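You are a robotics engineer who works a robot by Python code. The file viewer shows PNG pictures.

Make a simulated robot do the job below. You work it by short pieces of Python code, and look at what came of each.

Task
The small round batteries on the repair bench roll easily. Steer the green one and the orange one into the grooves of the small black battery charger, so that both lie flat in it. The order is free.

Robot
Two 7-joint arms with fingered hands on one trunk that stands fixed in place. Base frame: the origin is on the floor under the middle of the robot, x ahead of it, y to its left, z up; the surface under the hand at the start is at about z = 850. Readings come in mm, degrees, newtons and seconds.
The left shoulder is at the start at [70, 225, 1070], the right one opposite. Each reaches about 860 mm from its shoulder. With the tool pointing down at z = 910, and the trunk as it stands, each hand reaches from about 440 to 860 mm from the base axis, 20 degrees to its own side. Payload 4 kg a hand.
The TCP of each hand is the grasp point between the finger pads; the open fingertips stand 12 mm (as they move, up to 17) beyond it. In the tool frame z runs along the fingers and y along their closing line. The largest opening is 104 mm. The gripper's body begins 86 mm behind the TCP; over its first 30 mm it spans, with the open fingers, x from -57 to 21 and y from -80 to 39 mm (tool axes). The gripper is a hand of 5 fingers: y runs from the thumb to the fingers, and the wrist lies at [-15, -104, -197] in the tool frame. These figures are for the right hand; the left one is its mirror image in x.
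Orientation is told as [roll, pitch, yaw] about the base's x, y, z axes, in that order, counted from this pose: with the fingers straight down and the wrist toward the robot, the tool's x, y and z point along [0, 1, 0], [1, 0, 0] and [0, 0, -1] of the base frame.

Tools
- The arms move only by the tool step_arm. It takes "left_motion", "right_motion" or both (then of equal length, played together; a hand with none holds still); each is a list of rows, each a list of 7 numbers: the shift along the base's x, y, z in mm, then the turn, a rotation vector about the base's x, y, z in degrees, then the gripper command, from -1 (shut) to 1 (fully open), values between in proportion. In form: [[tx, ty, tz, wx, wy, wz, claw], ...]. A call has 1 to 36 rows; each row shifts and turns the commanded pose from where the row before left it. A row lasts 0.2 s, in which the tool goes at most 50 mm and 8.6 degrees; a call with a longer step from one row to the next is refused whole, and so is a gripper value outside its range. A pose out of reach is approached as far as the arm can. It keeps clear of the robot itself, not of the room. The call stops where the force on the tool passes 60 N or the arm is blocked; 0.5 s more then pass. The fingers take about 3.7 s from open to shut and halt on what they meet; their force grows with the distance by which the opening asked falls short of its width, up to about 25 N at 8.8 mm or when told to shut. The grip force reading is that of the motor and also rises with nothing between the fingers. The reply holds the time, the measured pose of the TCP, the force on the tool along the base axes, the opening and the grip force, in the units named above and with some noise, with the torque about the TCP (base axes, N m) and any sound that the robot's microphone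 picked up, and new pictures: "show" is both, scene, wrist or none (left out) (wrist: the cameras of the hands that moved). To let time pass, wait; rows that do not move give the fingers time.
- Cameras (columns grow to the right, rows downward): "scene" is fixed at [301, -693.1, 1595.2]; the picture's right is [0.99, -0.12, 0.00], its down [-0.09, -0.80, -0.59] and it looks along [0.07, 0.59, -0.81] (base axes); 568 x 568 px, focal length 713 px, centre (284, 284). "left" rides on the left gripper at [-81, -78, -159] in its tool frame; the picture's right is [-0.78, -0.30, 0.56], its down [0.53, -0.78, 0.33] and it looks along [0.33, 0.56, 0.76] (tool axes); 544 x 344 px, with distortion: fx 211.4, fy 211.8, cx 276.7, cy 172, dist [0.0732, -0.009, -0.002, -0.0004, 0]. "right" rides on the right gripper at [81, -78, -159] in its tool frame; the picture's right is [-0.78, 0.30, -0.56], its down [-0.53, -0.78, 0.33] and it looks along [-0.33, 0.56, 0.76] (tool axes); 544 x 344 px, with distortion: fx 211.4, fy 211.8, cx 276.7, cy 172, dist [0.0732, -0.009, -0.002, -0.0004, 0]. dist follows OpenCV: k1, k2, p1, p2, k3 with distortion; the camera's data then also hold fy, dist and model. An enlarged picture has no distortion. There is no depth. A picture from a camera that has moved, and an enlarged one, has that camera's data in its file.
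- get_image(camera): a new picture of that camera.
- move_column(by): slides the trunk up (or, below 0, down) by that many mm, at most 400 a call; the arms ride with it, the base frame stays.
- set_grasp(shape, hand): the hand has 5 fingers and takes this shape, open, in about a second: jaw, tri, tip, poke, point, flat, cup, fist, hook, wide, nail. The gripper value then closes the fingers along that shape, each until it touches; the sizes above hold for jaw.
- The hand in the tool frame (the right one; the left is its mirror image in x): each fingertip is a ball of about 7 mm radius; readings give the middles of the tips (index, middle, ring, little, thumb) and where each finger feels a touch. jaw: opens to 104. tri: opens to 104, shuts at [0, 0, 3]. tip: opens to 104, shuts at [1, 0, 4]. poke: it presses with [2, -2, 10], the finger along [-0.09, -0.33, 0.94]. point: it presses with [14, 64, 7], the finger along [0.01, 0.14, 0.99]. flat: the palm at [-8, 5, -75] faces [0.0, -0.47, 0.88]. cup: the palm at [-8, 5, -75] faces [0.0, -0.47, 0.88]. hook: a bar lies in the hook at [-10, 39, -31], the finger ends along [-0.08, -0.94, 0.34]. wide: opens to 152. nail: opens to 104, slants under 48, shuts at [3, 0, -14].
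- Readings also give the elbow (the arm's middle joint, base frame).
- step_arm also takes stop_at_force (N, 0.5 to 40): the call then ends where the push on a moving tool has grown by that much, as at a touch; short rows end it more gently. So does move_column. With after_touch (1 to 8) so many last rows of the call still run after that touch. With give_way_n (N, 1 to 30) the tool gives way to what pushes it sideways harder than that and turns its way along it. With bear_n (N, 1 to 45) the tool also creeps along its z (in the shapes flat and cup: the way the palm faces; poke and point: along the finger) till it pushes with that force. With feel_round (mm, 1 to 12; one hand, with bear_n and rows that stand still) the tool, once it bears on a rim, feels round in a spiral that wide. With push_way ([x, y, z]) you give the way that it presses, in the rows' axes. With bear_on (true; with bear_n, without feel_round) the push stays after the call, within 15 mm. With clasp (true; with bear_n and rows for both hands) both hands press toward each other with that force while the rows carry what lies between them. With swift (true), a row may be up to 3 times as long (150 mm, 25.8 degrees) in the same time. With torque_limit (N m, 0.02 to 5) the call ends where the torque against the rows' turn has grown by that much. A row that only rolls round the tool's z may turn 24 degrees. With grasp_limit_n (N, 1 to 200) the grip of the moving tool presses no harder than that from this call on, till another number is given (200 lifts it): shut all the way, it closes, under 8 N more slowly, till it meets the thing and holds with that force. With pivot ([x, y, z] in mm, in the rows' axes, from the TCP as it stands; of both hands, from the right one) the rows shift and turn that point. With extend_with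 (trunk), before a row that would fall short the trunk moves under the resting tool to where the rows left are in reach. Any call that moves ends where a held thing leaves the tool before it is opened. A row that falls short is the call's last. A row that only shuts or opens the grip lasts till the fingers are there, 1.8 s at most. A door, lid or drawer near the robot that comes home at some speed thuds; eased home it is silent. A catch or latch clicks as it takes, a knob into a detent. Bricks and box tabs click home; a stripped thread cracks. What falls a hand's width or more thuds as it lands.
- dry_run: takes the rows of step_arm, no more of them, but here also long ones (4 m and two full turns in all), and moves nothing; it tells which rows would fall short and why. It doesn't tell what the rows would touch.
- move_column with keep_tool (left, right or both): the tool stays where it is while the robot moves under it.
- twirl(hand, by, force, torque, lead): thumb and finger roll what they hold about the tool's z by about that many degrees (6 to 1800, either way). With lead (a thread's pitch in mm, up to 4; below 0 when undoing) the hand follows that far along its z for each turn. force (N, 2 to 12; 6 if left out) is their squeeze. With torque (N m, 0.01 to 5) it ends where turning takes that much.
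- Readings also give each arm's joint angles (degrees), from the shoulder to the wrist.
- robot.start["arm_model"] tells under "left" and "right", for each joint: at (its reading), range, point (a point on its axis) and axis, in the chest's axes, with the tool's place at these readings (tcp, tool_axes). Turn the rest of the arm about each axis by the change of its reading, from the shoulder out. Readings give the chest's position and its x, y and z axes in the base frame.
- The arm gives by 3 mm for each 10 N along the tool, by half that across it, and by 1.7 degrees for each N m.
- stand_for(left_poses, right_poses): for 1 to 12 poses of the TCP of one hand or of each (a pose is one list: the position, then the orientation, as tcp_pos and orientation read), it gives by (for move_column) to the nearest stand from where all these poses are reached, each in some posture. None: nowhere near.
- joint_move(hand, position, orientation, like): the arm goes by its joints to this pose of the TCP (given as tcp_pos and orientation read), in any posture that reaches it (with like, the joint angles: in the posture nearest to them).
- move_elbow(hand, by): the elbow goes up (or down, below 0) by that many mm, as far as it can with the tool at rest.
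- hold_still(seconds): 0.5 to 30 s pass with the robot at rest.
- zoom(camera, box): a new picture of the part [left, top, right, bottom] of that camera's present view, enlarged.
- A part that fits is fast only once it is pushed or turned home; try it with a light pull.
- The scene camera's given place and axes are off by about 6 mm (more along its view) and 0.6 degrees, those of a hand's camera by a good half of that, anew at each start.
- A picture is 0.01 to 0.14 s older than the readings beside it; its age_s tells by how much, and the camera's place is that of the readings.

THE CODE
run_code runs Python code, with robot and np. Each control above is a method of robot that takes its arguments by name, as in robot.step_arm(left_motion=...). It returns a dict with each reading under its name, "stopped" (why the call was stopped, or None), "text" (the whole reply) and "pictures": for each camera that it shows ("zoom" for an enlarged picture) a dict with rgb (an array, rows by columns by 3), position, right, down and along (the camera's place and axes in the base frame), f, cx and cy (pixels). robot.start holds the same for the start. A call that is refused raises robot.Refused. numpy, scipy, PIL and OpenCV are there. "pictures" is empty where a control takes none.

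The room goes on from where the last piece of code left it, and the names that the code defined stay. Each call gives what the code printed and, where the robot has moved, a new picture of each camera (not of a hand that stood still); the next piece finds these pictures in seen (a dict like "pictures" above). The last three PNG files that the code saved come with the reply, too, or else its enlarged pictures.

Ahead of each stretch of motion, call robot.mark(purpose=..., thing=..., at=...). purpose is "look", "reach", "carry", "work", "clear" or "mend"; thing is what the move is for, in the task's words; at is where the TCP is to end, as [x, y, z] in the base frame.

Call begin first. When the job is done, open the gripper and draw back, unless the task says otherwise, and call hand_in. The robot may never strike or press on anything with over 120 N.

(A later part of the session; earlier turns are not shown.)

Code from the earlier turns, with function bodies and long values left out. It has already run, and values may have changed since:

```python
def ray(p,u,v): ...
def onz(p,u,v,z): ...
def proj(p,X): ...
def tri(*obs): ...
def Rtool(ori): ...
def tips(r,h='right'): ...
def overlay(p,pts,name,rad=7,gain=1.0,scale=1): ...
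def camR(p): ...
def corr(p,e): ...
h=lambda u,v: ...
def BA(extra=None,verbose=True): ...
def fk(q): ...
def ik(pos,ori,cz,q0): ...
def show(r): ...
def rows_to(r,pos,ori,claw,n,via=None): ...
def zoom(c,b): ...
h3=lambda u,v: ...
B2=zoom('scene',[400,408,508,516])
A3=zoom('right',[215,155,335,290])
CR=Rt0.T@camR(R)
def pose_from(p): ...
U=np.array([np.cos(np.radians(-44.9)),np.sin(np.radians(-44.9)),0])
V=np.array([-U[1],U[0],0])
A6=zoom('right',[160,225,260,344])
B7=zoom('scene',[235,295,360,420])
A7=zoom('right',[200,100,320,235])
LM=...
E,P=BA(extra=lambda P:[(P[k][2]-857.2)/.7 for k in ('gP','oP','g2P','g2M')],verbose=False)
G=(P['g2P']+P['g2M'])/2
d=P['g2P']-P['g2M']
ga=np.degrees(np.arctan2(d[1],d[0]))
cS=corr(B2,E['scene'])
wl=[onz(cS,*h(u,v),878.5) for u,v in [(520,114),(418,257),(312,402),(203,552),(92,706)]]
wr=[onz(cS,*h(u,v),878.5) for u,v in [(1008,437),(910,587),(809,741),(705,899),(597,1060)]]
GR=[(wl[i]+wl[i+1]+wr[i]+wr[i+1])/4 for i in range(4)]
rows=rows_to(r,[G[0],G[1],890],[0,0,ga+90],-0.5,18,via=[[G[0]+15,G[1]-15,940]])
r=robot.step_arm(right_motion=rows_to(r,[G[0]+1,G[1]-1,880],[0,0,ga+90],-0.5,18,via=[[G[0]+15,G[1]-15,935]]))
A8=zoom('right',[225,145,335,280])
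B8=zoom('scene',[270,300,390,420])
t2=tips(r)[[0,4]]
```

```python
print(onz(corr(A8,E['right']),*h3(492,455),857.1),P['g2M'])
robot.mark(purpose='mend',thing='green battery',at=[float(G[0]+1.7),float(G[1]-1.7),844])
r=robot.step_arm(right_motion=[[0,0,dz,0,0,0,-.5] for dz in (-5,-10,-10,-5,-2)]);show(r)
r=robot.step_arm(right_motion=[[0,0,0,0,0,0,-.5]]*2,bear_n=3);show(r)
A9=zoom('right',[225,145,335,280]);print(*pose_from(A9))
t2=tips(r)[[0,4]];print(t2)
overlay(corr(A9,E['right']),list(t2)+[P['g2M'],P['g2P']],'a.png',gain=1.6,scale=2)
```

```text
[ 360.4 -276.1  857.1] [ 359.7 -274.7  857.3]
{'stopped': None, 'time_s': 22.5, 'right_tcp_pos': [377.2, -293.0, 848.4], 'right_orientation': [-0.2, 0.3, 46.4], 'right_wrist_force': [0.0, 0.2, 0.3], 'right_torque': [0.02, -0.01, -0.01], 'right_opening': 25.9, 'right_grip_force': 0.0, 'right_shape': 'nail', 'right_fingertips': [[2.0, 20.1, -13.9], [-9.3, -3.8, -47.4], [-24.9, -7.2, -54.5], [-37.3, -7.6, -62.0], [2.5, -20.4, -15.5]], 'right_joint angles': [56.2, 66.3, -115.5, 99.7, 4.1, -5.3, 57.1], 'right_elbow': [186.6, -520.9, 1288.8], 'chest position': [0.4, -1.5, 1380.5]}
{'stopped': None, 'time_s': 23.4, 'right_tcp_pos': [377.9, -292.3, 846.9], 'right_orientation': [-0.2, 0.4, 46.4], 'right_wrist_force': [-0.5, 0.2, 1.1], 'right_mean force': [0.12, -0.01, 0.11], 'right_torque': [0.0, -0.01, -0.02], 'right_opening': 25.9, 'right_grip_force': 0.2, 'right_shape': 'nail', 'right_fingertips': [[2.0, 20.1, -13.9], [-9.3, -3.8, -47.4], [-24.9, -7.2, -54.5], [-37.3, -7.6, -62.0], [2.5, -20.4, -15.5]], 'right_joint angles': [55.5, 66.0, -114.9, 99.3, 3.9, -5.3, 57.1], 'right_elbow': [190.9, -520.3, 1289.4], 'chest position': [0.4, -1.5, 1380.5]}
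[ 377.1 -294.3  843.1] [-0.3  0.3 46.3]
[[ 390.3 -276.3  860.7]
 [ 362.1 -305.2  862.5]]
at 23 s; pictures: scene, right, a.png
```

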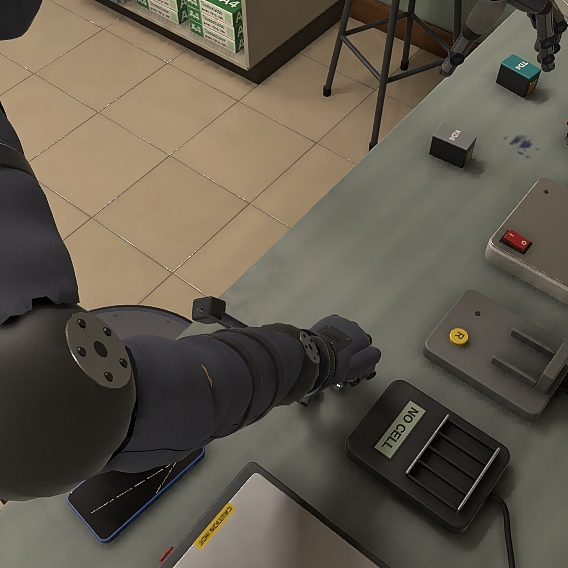

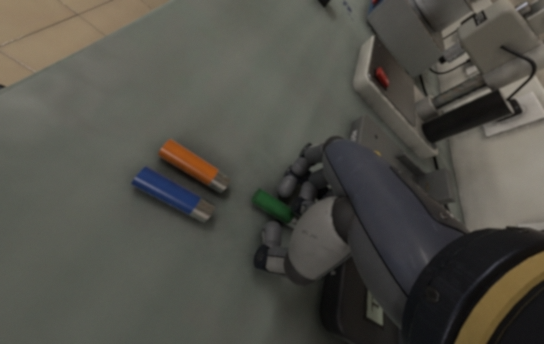

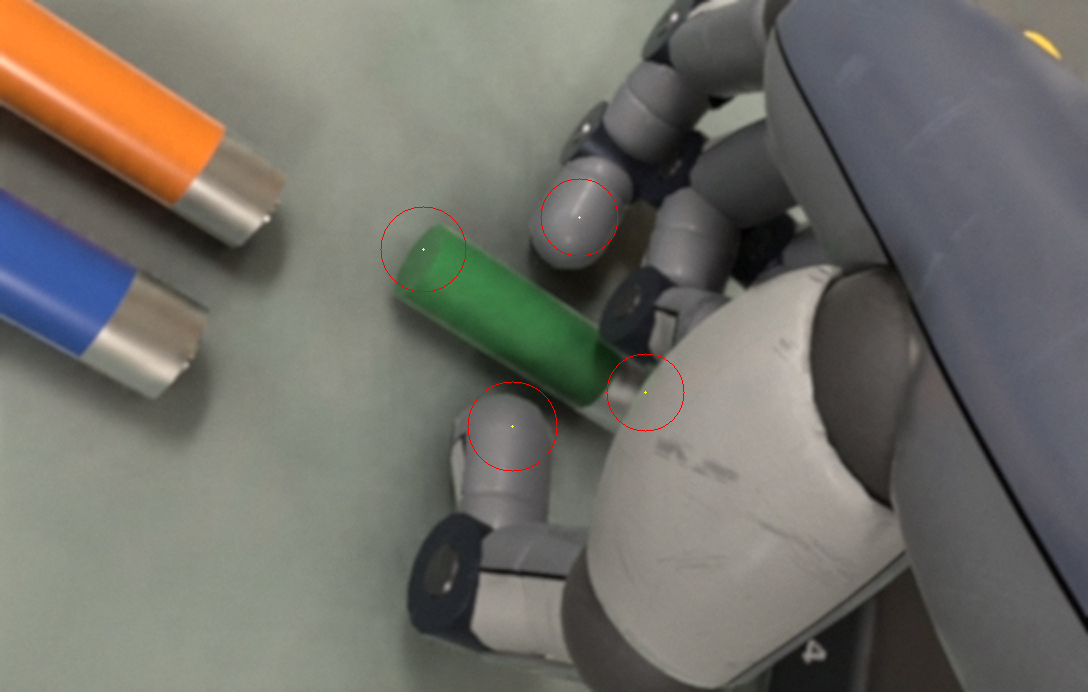

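```python
r=robot.step_arm(right_motion=[[0,-1,0,0,0,0,-.5]]+[[0,0,0,0,0,0,-.5]]*2,bear_n=3);show(r)
if r.get('right_touch'):
    r=robot.step_arm(right_motion=[[0,0,0,0,0,0,-1]]*5,bear_n=3,grasp_limit_n=5);show(r)
A9=zoom('right',[225,145,335,280]);print(*pose_from(A9))
t2=tips(r)[[0,4]];print(t2)
overlay(corr(A9,E['right']),list(t2),'a.png',gain=1.6,scale=3)
```

```text
{'stopped': None, 'time_s': 24.2, 'right_tcp_pos': [379.6, -293.5, 842.3], 'right_orientation': [-0.2, 0.3, 46.4], 'right_wrist_force': [-0.2, -0.8, 1.0], 'right_mean force': [0.16, -0.07, 0.08], 'right_torque': [0.02, -0.01, -0.01], 'right_opening': 26.0, 'right_grip_force': 0.0, 'right_shape': 'nail', 'right_fingertips': [[2.0, 20.1, -13.9], [-9.3, -3.8, -47.4], [-24.9, -7.2, -54.5], [-37.3, -7.6, -62.0], [2.5, -20.4, -15.5]], 'right_touch': [[6.1, 15.8, -7.1], None, None, None, [1.5, -20.7, -6.9]], 'right_joint angles': [54.6, 65.8, -114.1, 98.6, 3.6, -4.9, 57.2], 'right_elbow': [188.0, -521.0, 1287.9], 'chest position': [0.3, -1.5, 1380.5]}
{'stopped': None, 'time_s': 26.2, 'right_tcp_pos': [379.8, -293.0, 842.2], 'right_orientation': [-0.1, 0.2, 46.4], 'right_wrist_force': [0.0, -0.2, 3.1], 'right_mean force': [0.51, 0.67, 2.84], 'right_torque': [0.05, -0.01, 0.01], 'right_opening': 9.9, 'right_grip_force': 5.3, 'right_shape': 'nail', 'right_fingertips': [[2.8, 11.4, -13.3], [-8.4, -3.8, -56.0], [-25.0, -6.6, -62.8], [-37.2, -7.7, -67.6], [3.5, -13.6, -14.8]], 'right_touch': [[5.3, 9.5, -11.3], None, None, None, [2.8, -8.2, -15.1]], 'right_joint angles': [54.4, 65.8, -113.9, 98.6, 3.6, -4.8, 57.2], 'right_elbow': [190.4, -517.7, 1288.3], 'chest position': [0.4, 1.2, 1382.1]}
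[ 376.7 -293.7  841.6] [-0.2  0.2 46.3]
[[ 385.6 -282.8  855.5]
 [ 367.9 -300.4  857. ]]
at 26 s; pictures: scene, right, a.png
```

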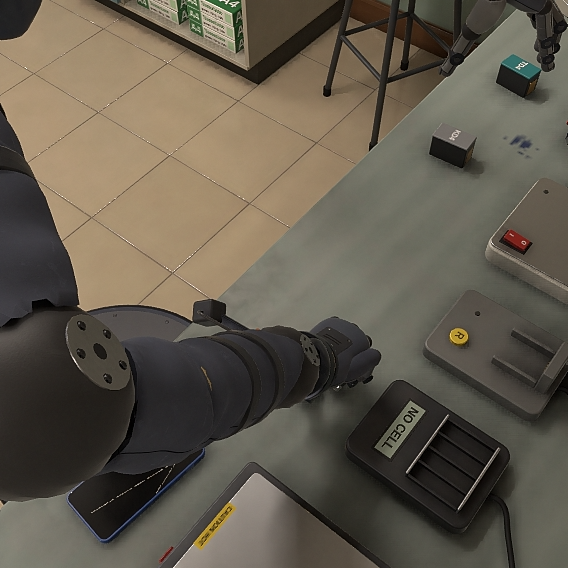

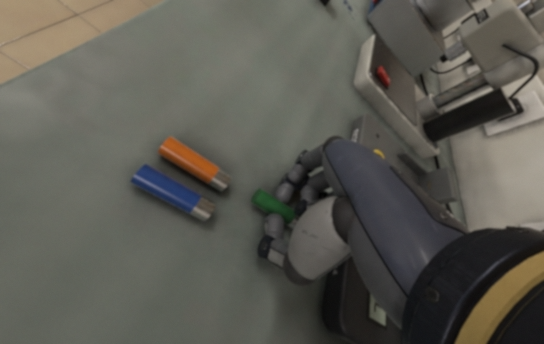

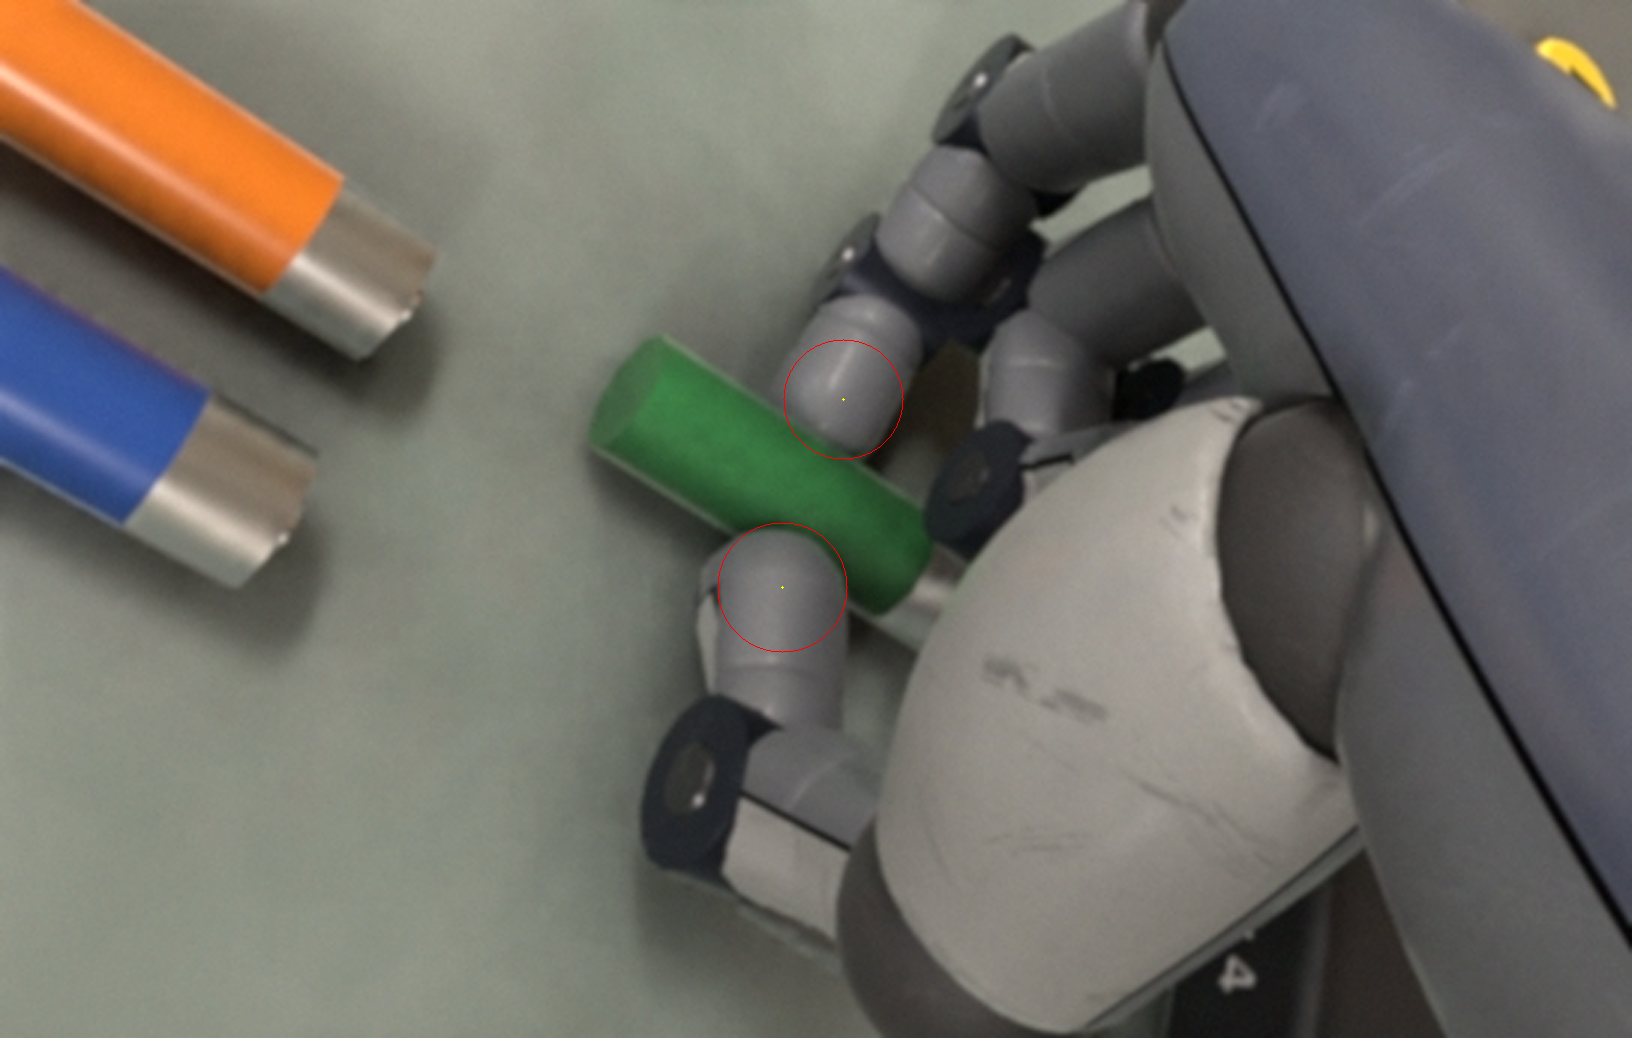

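```python
T=GR[2]+3*U+1*V
robot.mark(purpose='carry',thing='green battery',at=[float(T[0]),float(T[1]),872])
r=robot.step_arm(right_motion=[[0,0,8,0,0,0,-1]]*3);show(r)
A10=zoom('right',[225,145,335,280]);print(*pose_from(A10))
t2=tips(r)[[0,4]];print(t2)
overlay(corr(A10,E['right']),list(t2),'a.png',gain=1.6,scale=3)
```

```text
{'stopped': None, 'time_s': 27.2, 'right_tcp_pos': [378.0, -293.6, 865.1], 'right_orientation': [-0.2, 0.3, 46.3], 'right_wrist_force': [0.4, -0.5, 0.0], 'right_torque': [-0.01, 0.0, 0.0], 'right_opening': 9.0, 'right_grip_force': 5.3, 'right_shape': 'nail', 'right_fingertips': [[2.8, 11.4, -13.3], [-7.5, -2.5, -56.5], [-24.3, -4.9, -63.7], [-37.3, -5.0, -68.5], [3.5, -13.6, -14.8]], 'right_touch': [[2.9, 5.3, -14.0], None, None, None, [2.3, -8.5, -14.2]], 'right_joint angles': [62.1, 67.8, -120.5, 102.8, 6.5, -6.0, 56.1], 'right_elbow': [191.4, -523.1, 1308.6], 'chest position': [0.6, 1.0, 1382.1]}
[ 377.  -295.7  864.5] [-0.2  0.3 46.2]
[[ 383.9 -283.3  878.3]
 [ 366.1 -300.9  880. ]]
at 27 s; pictures: scene, right, a.png
```

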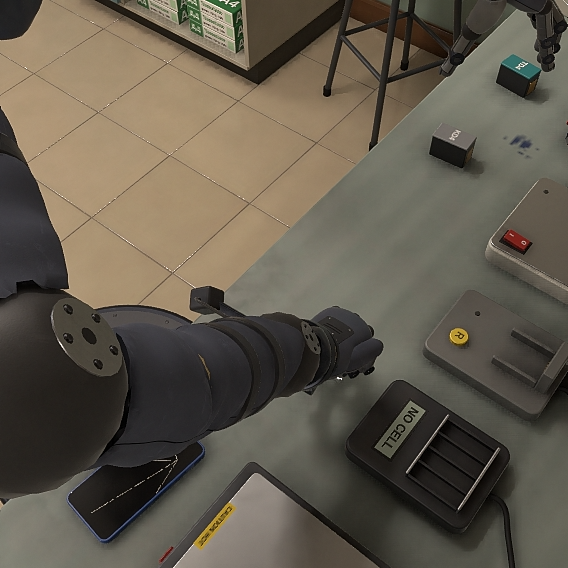

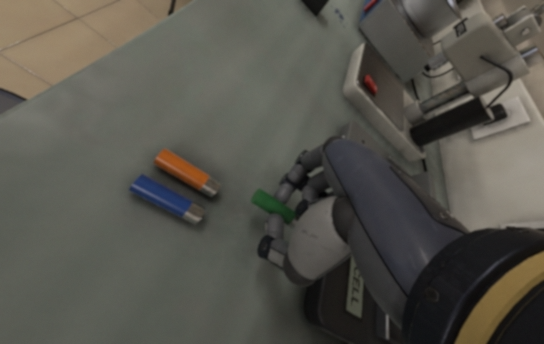

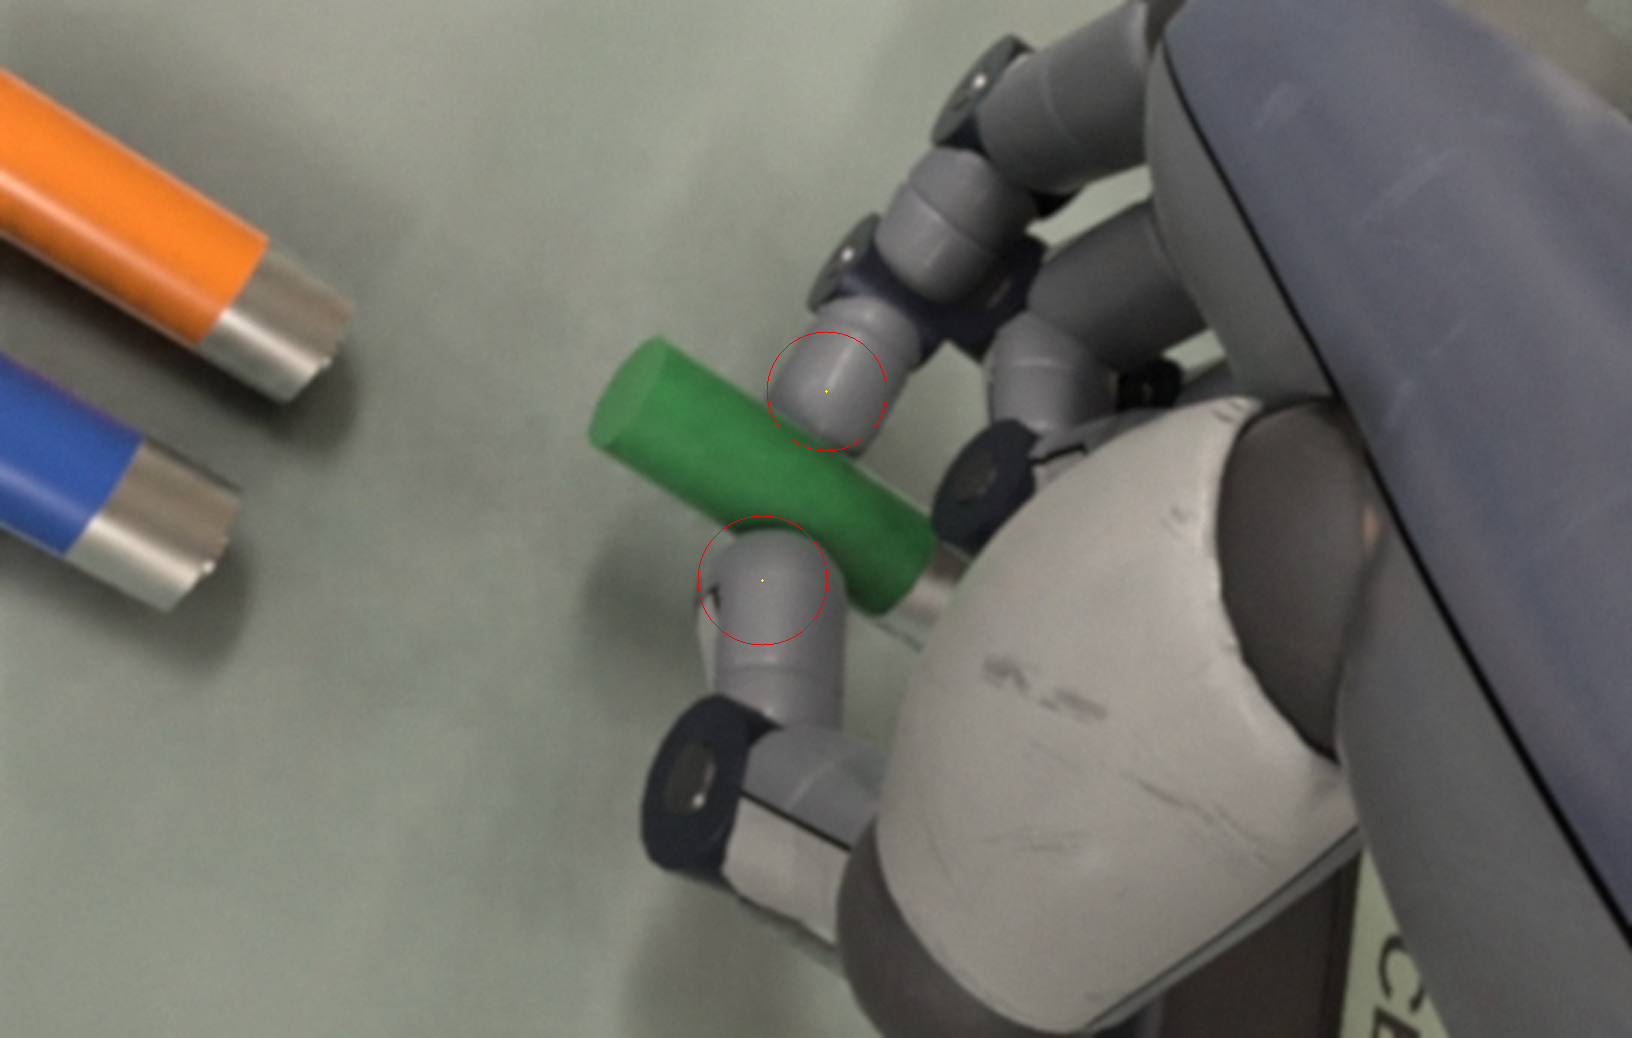

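```python
def toolcam(p):
    q=dict(p);q['position']=np.array([81,-78,-159.]);q['right'],q['down'],q['along']=CR.T;return corr(q,E['right'])
tc=toolcam(A10)
Mend=onz(tc,*h3(630,391),-14.8);band=onz(tc,*h3(900,575),-14.8);print(Mend,band)
dd=Mend-band;print(np.degrees(np.arctan2(dd[1],dd[0])),np.linalg.norm(dd))
ctr=Mend-dd/np.linalg.norm(dd)*25.2;print(ctr)
ori=[0,0,45.1]
T=GR[0]-Rtool(ori)@ctr;print(T)
robot.mark(purpose='carry',thing='green battery',at=[float(T[0]),float(T[1]),872.5])
p=np.array(r['right_tcp_pos'])
r=robot.step_arm(right_motion=rows_to(r,[T[0],T[1],884],ori,-1,16,via=[p+[10,-10,48],[T[0]-15,T[1]+12,910]]));show(r)
A11=zoom('right',[225,145,335,280]);B9=zoom('scene',[400,390,520,510]);print(*pose_from(A11))
t2=tips(r)[[0,4]];print(t2)
overlay(corr(A11,E['right']),wl+wr+[P[k] for k in ('railA1','railB1','railA2')],'a.png',rad=1,gain=2.2,scale=3);overlay(corr(B9,E['scene']),list(t2),'b.png',gain=1.8,scale=2)
```

```text
[ 26.1  -0.4 -14.8] [-12.7  -1.9 -14.8]
2.2551301179437595 38.76935245656447
[  0.9  -1.4 -14.8]
[ 516.4 -399.7  863.7]
{'stopped': None, 'time_s': 30.8, 'right_tcp_pos': [515.9, -400.7, 884.0], 'right_orientation': [0.0, 0.0, 45.4], 'right_wrist_force': [-0.4, -0.9, -1.2], 'right_torque': [-0.01, -0.02, -0.01], 'right_opening': 10.3, 'right_grip_force': 5.4, 'right_shape': 'nail', 'right_fingertips': [[3.8, 11.3, -15.3], [-7.5, -2.5, -56.5], [-24.3, -4.9, -63.7], [-37.3, -5.0, -68.5], [3.5, -13.6, -14.8]], 'right_touch': [[4.3, 5.8, -14.7], None, None, None, [3.2, -8.4, -15.3]], 'right_joint angles': [77.0, 56.0, -133.1, 68.6, -0.3, 22.7, 76.3], 'right_elbow': [258.7, -490.8, 1325.9], 'chest position': [0.7, 0.9, 1381.6]}
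[ 514.2 -401.4  882. ] [-0.   0.3 45.4]
[[ 521.1 -390.   899.3]
 [ 503.9 -407.9  898.8]]
at 31 s; pictures: scene, right, a.png, b.png
```

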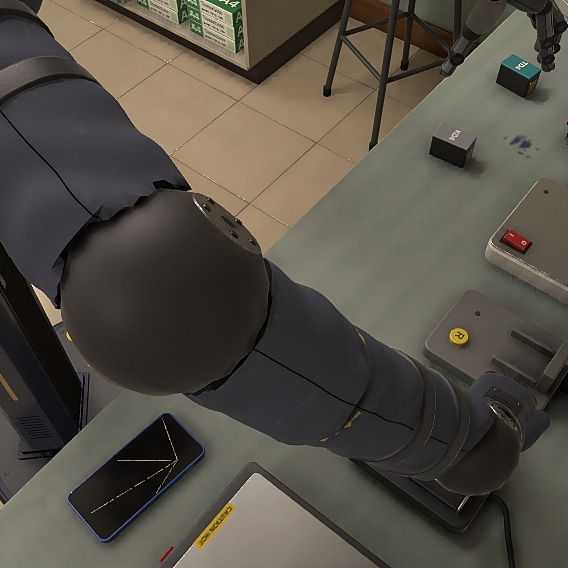

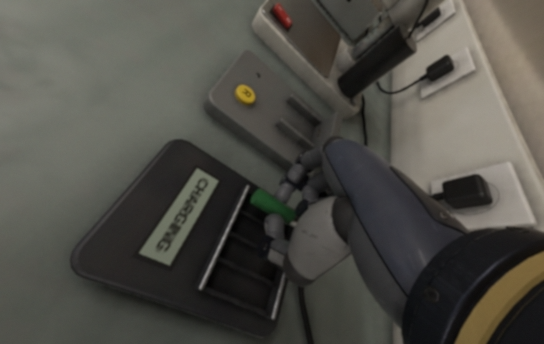

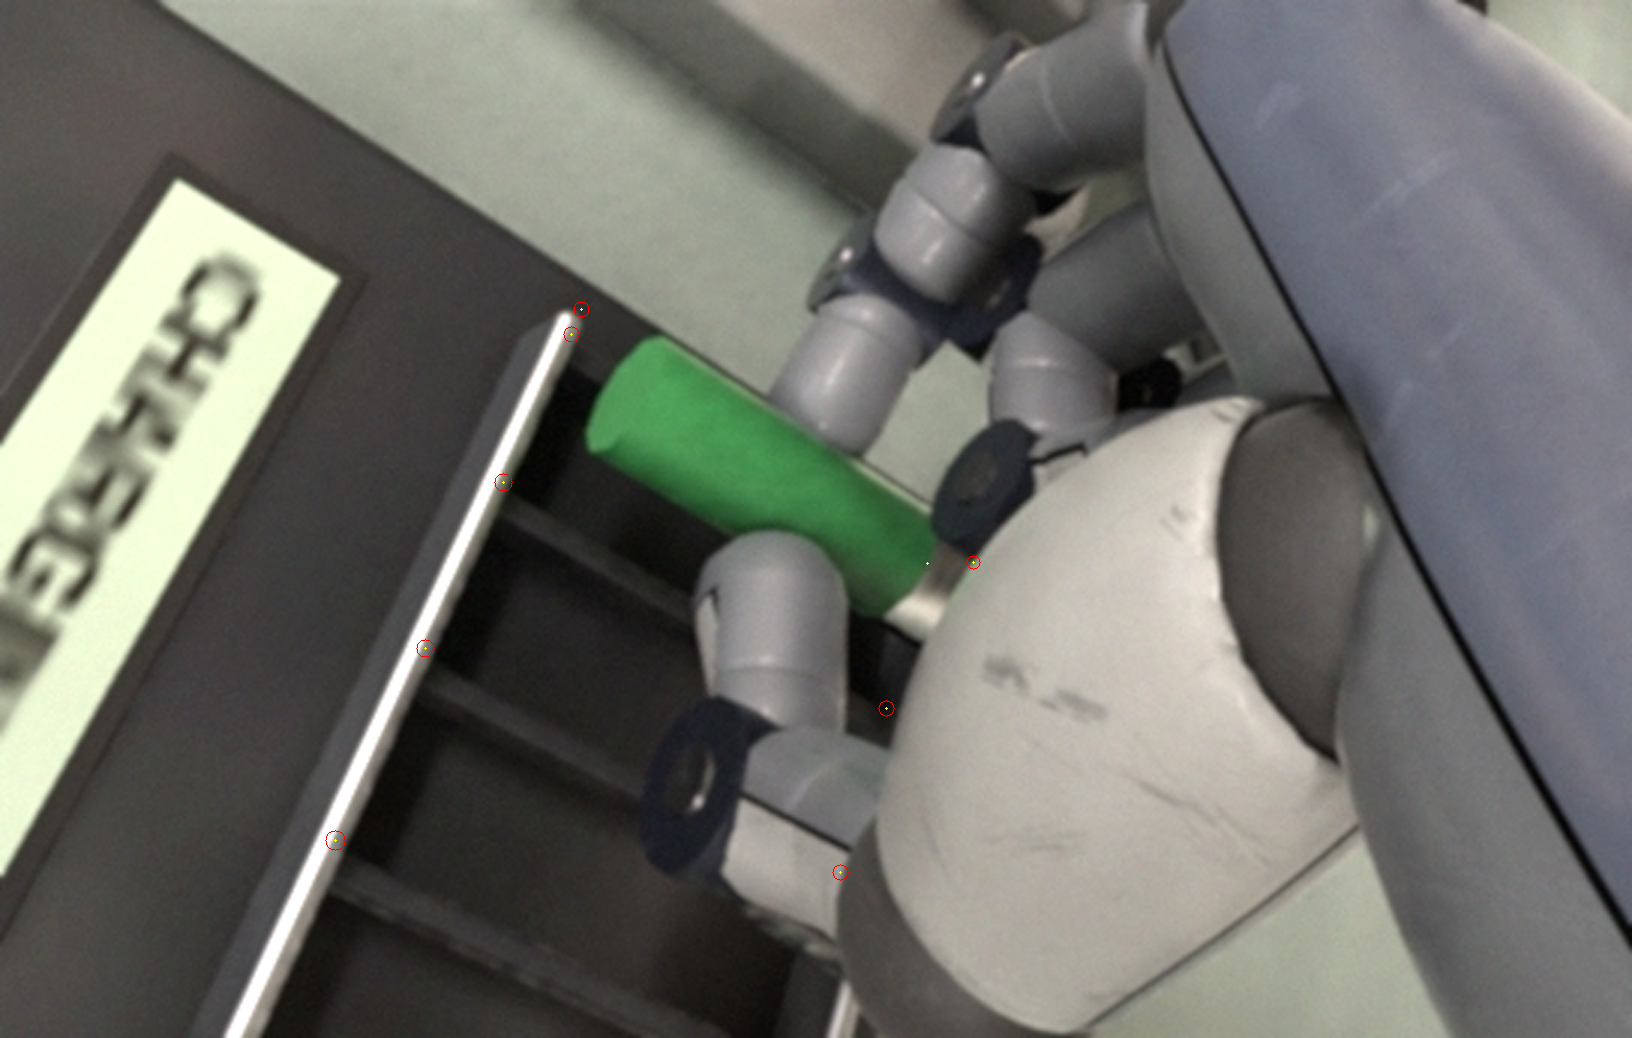

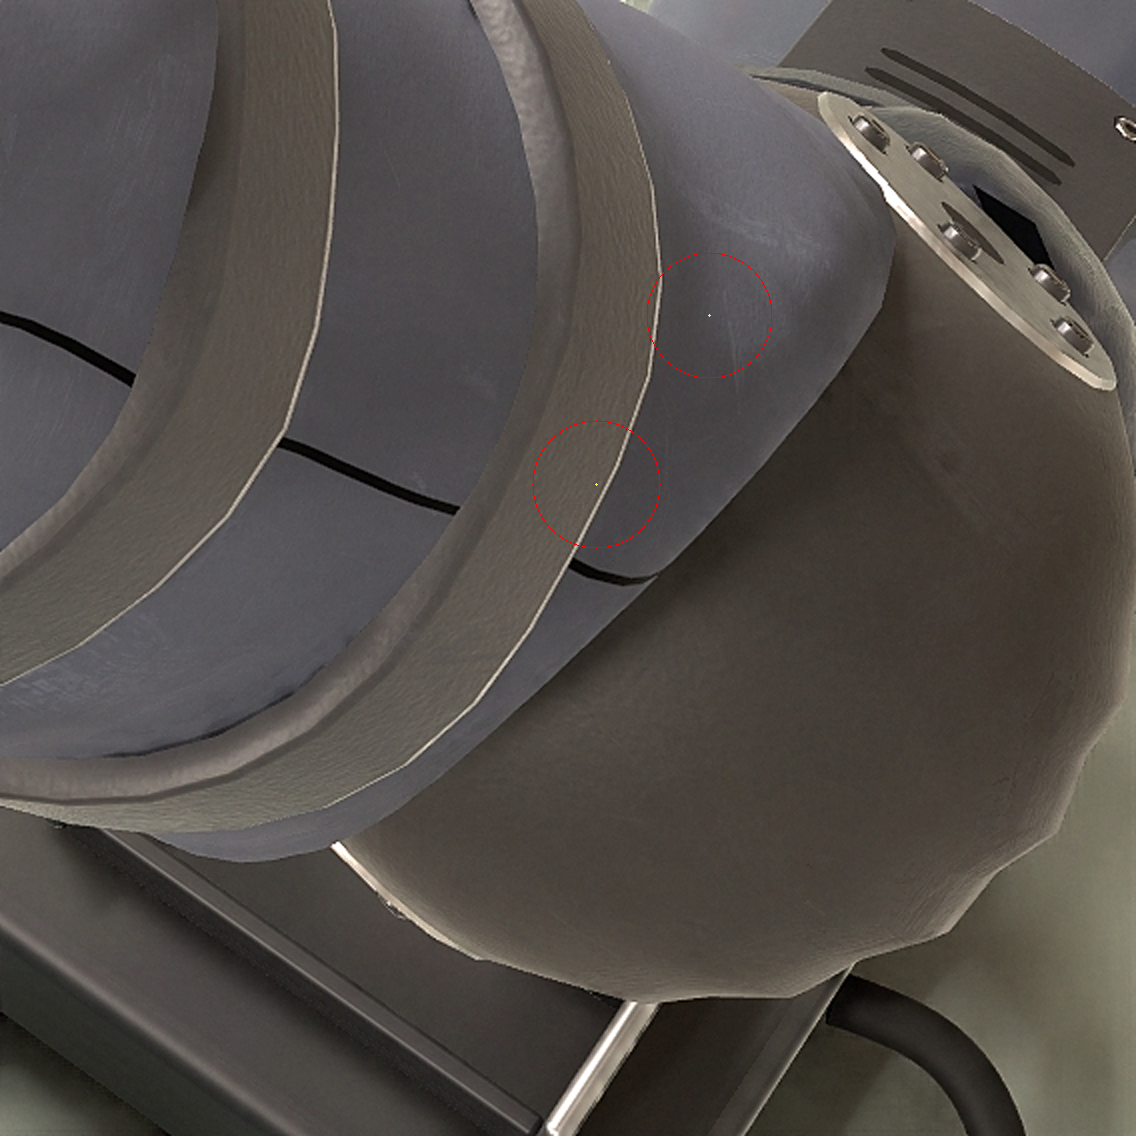

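```python
tc=toolcam(A11);zt=883.3
for nm,uv,z in [('rail end',(565,320),884.8),('rail',(240,1030),884.8),('railB',(843,1020),884.8),('w1',(520,512),879.5),('w1',(680,603),879.5),('w2',(440,683),879.5),('w2',(630,783),879.5),('w3',(350,878),879.5),('w3',(680,1025),879.5),('lcd',(340,277),875),('lcd2',(177,179),875)]:
    print(nm,onz(tc,*h3(*uv),zt-z))
print(onz(tc,*h3(628,393),-14.8),onz(tc,*h3(900,577),-14.8))
```

```text
rail end [31.7 10.  -1.5]
rail [ 31.5 -67.1  -1.5]
railB [-30.  -44.2  -1.5]
w1 [ 25.5 -10.5   3.8]
w1 [  3.1 -10.3   3.8]
w2 [ 25.9 -31.    3.8]
w2 [  1.3 -31.    3.8]
w3 [ 26.2 -51.4   3.8]
w3 [-13.8 -50.7   3.8]
lcd [54.7  4.6  8.3]
lcd2 [75.   4.5  8.3]
[ 26.2  -0.7 -14.8] [-12.7  -2.1 -14.8]
at 31 s; pictures: none, as the robot has not moved
```

```python
robot.mark(purpose='carry',thing='green battery',at=[float(T[0]),float(T[1]),872])
r=robot.step_arm(right_motion=[[.4,.4,-4,0,0,0,-1],[.3,.3,-4,0,0,0,-1],[0,0,-2,0,0,0,-1],[0,0,-1,0,0,0,-1],[0,0,-1,0,0,0,-1]],stop_at_force=2);show(r)
A12=zoom('right',[225,145,335,280]);print(*pose_from(A12))
overlay(A12,[],'a.png',gain=2.2,scale=2)
```

```text
{'stopped': None, 'time_s': 31.9, 'right_tcp_pos': [518.9, -399.1, 873.4], 'right_orientation': [0.0, 0.0, 45.4], 'right_wrist_force': [0.4, 0.7, 1.1], 'right_torque': [-0.01, 0.03, 0.02], 'right_opening': 10.4, 'right_grip_force': 4.8, 'right_shape': 'nail', 'right_fingertips': [[3.8, 11.3, -15.3], [-7.5, -2.5, -56.5], [-24.3, -4.9, -63.7], [-37.3, -5.0, -68.5], [3.5, -13.6, -14.8]], 'right_touch': [[4.1, 6.1, -14.8], None, None, None, [3.3, -10.5, -13.4]], 'right_joint angles': [72.7, 55.6, -128.0, 66.2, -4.1, 23.3, 78.3], 'right_elbow': [258.1, -486.6, 1307.5], 'chest position': [0.4, 1.0, 1382.1]}
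[ 516.4 -401.6  872.1] [-0.   0.2 45.4]
at 32 s; pictures: scene, right, a.png
```

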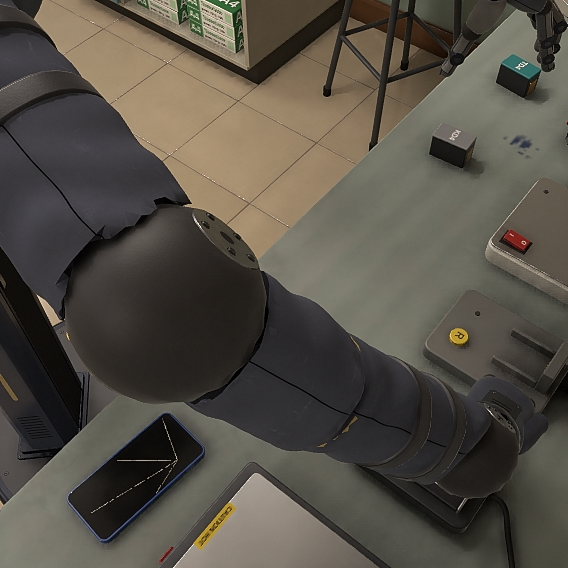

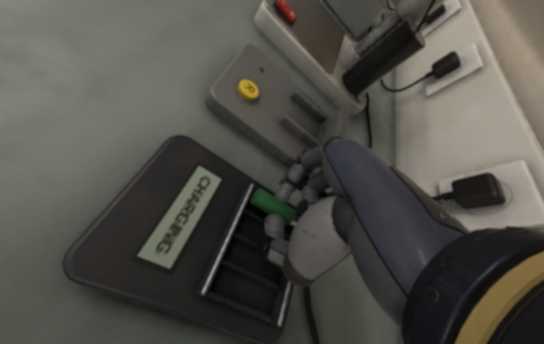

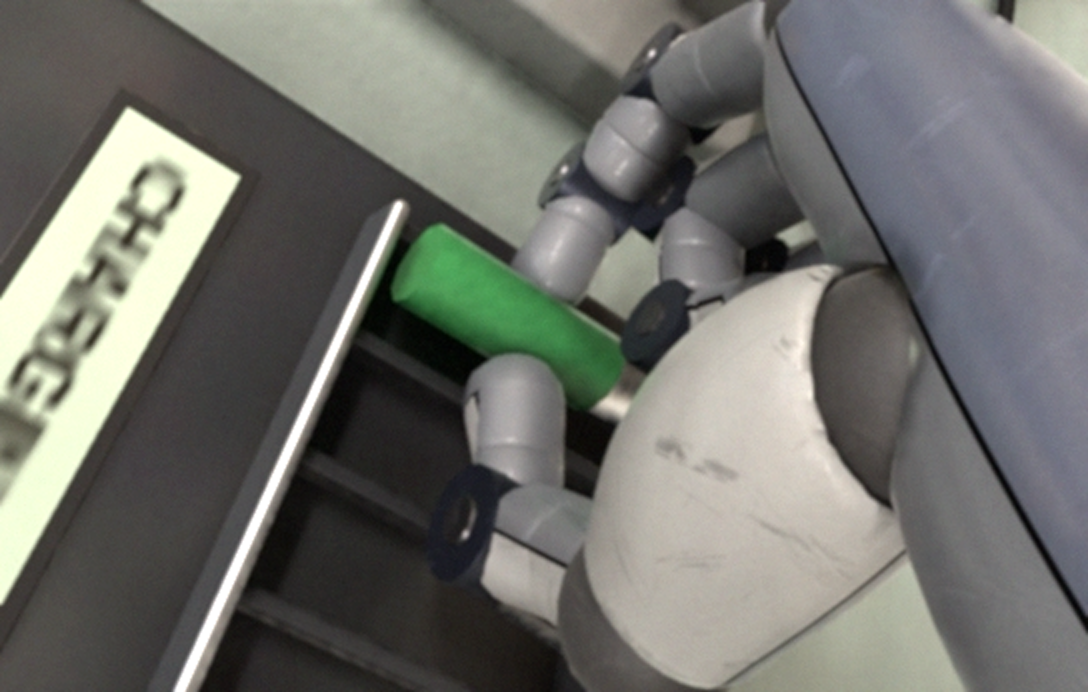

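```python
robot.mark(purpose='clear',thing='green battery',at=[float(T[0]),float(T[1]),900])
r=robot.step_arm(right_motion=[[0,0,0,0,0,0,-.56]]*2);show(r)
A13=zoom('right',[225,145,335,280]);print(*pose_from(A13))
overlay(A13,[],'a.png',gain=2.2,scale=3)
```

```text
{'stopped': None, 'time_s': 33.4, 'right_tcp_pos': [517.8, -398.9, 873.2], 'right_orientation': [-0.1, 0.0, 45.4], 'right_wrist_force': [0.3, 0.4, 1.9], 'right_mean force': [0.05, 0.29, 2.03], 'right_torque': [-0.04, 0.05, -0.01], 'right_opening': 24.9, 'right_grip_force': 0.0, 'right_shape': 'nail', 'right_fingertips': [[2.4, 19.1, -13.0], [-7.6, -4.6, -48.4], [-25.5, -5.7, -58.0], [-37.2, -7.3, -62.7], [1.9, -21.2, -14.3]], 'right_touch': [None, None, None, None, [-2.1, -14.4, -7.7]], 'right_joint angles': [72.7, 55.5, -128.0, 66.1, -4.1, 23.3, 78.2], 'right_elbow': [258.1, -486.6, 1307.5], 'chest position': [0.5, 1.2, 1382.1]}
[ 516.6 -401.3  871.6] [-0.   0.3 45.4]
at 33 s; pictures: scene, right, a.png
```

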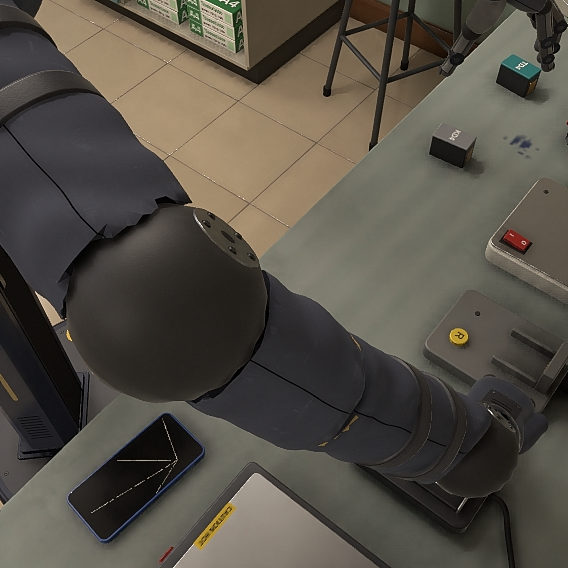

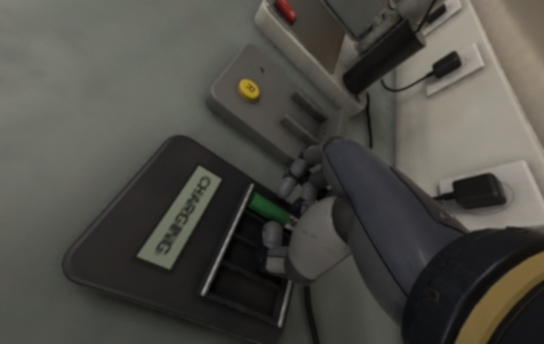

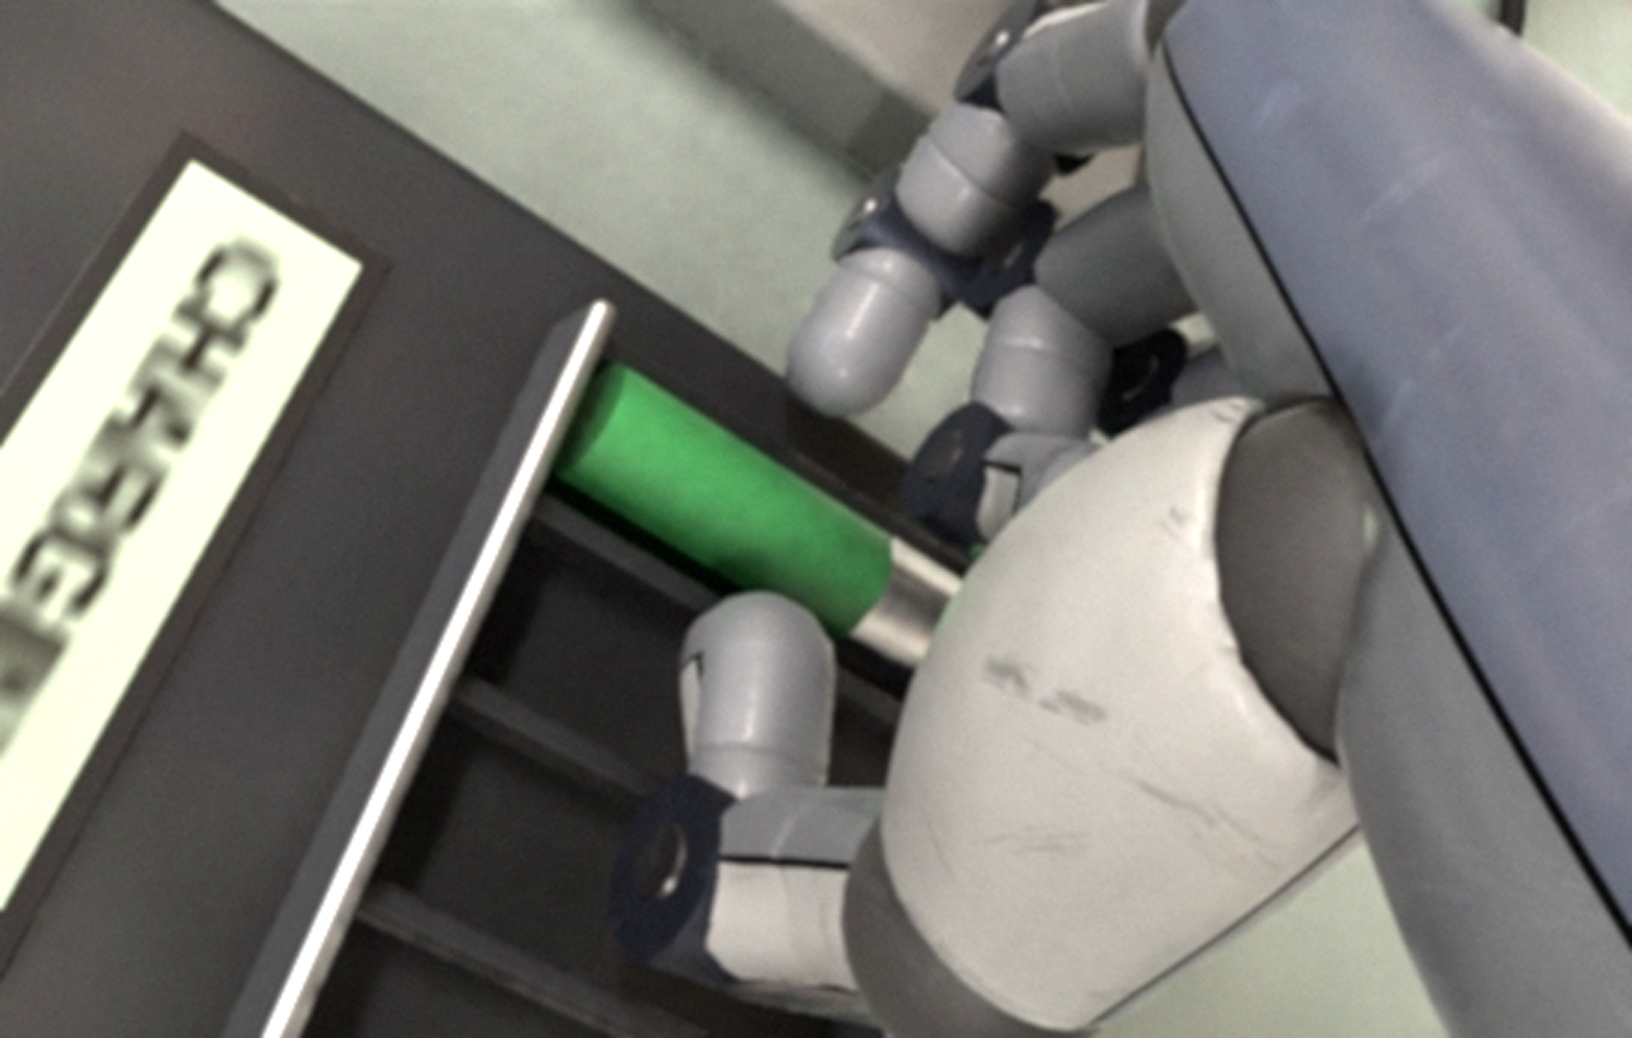

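```python
d=P['oP']-P['oM'];oa=np.degrees(np.arctan2(d[1],d[0]));print(oa)
Uo=d/np.linalg.norm(d);Vo=np.array([-Uo[1],Uo[0],0])
St=P['oM']-14*Uo-1*Vo-28*Vo+2*Uo;print(St)
p=np.array(r['right_tcp_pos'])
rows=rows_to(r,[St[0],St[1],868],[0,0,oa+90],-0.2,20,via=[p+[0,0,70],[St[0]+20,St[1]-15,925]])
for i in range(4): rows[i][6]=-.56
dr=robot.dry_run(right_motion=rows+[[0,0,-23,0,0,0,-.2]]);print(dr['text'])
if 'every row' in dr['text']:
    robot.mark(purpose='reach',thing='orange battery',at=[float(St[0]),float(St[1]),845])
    r=robot.step_arm(right_motion=rows);show(r)
    A14=zoom('right',[225,145,335,280]);B10=zoom('scene',[400,408,508,516]);print(*pose_from(A14))
    t2=tips(r)[[0,4]];print(t2)
    overlay(corr(A14,E['right']),list(t2)+[P['oM']],'a.png',gain=1.6,scale=3);overlay(B10,[],'b.png',gain=1.6)
```

```text
-44.504547276180006
[ 271.8 -238.2  856.9]
every row is in reach
right fingertips at the last pose, as now bent (base frame): [[282.0, -223.0, 857.0], [274.0, -247.0, 892.0], [285.0, -261.0, 902.0], [293.0, -270.0, 907.0], [255.0, -252.0, 859.0]]
{'stopped': None, 'time_s': 37.7, 'right_tcp_pos': [272.2, -238.0, 866.1], 'right_orientation': [0.2, -0.3, 45.3], 'right_wrist_force': [0.6, 0.4, -0.3], 'right_torque': [-0.02, -0.01, 0.03], 'right_opening': 41.4, 'right_grip_force': 0.1, 'right_shape': 'nail', 'right_fingertips': [[2.2, 27.2, -14.0], [-8.1, -3.5, -47.0], [-24.8, -7.2, -56.3], [-36.5, -8.1, -60.9], [1.3, -29.1, -15.5]], 'right_joint angles': [48.9, 70.6, -119.5, 118.8, -26.9, -23.7, 81.7], 'right_elbow': [160.2, -530.9, 1289.1], 'chest position': [0.6, 0.9, 1382.3]}
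[ 271.5 -240.1  865.7] [ 0.1 -0.2 45.4]
[[ 289.8 -217.2  880.2]
 [ 250.8 -257.9  881.5]]
at 38 s; pictures: scene, right, a.png, b.png
```

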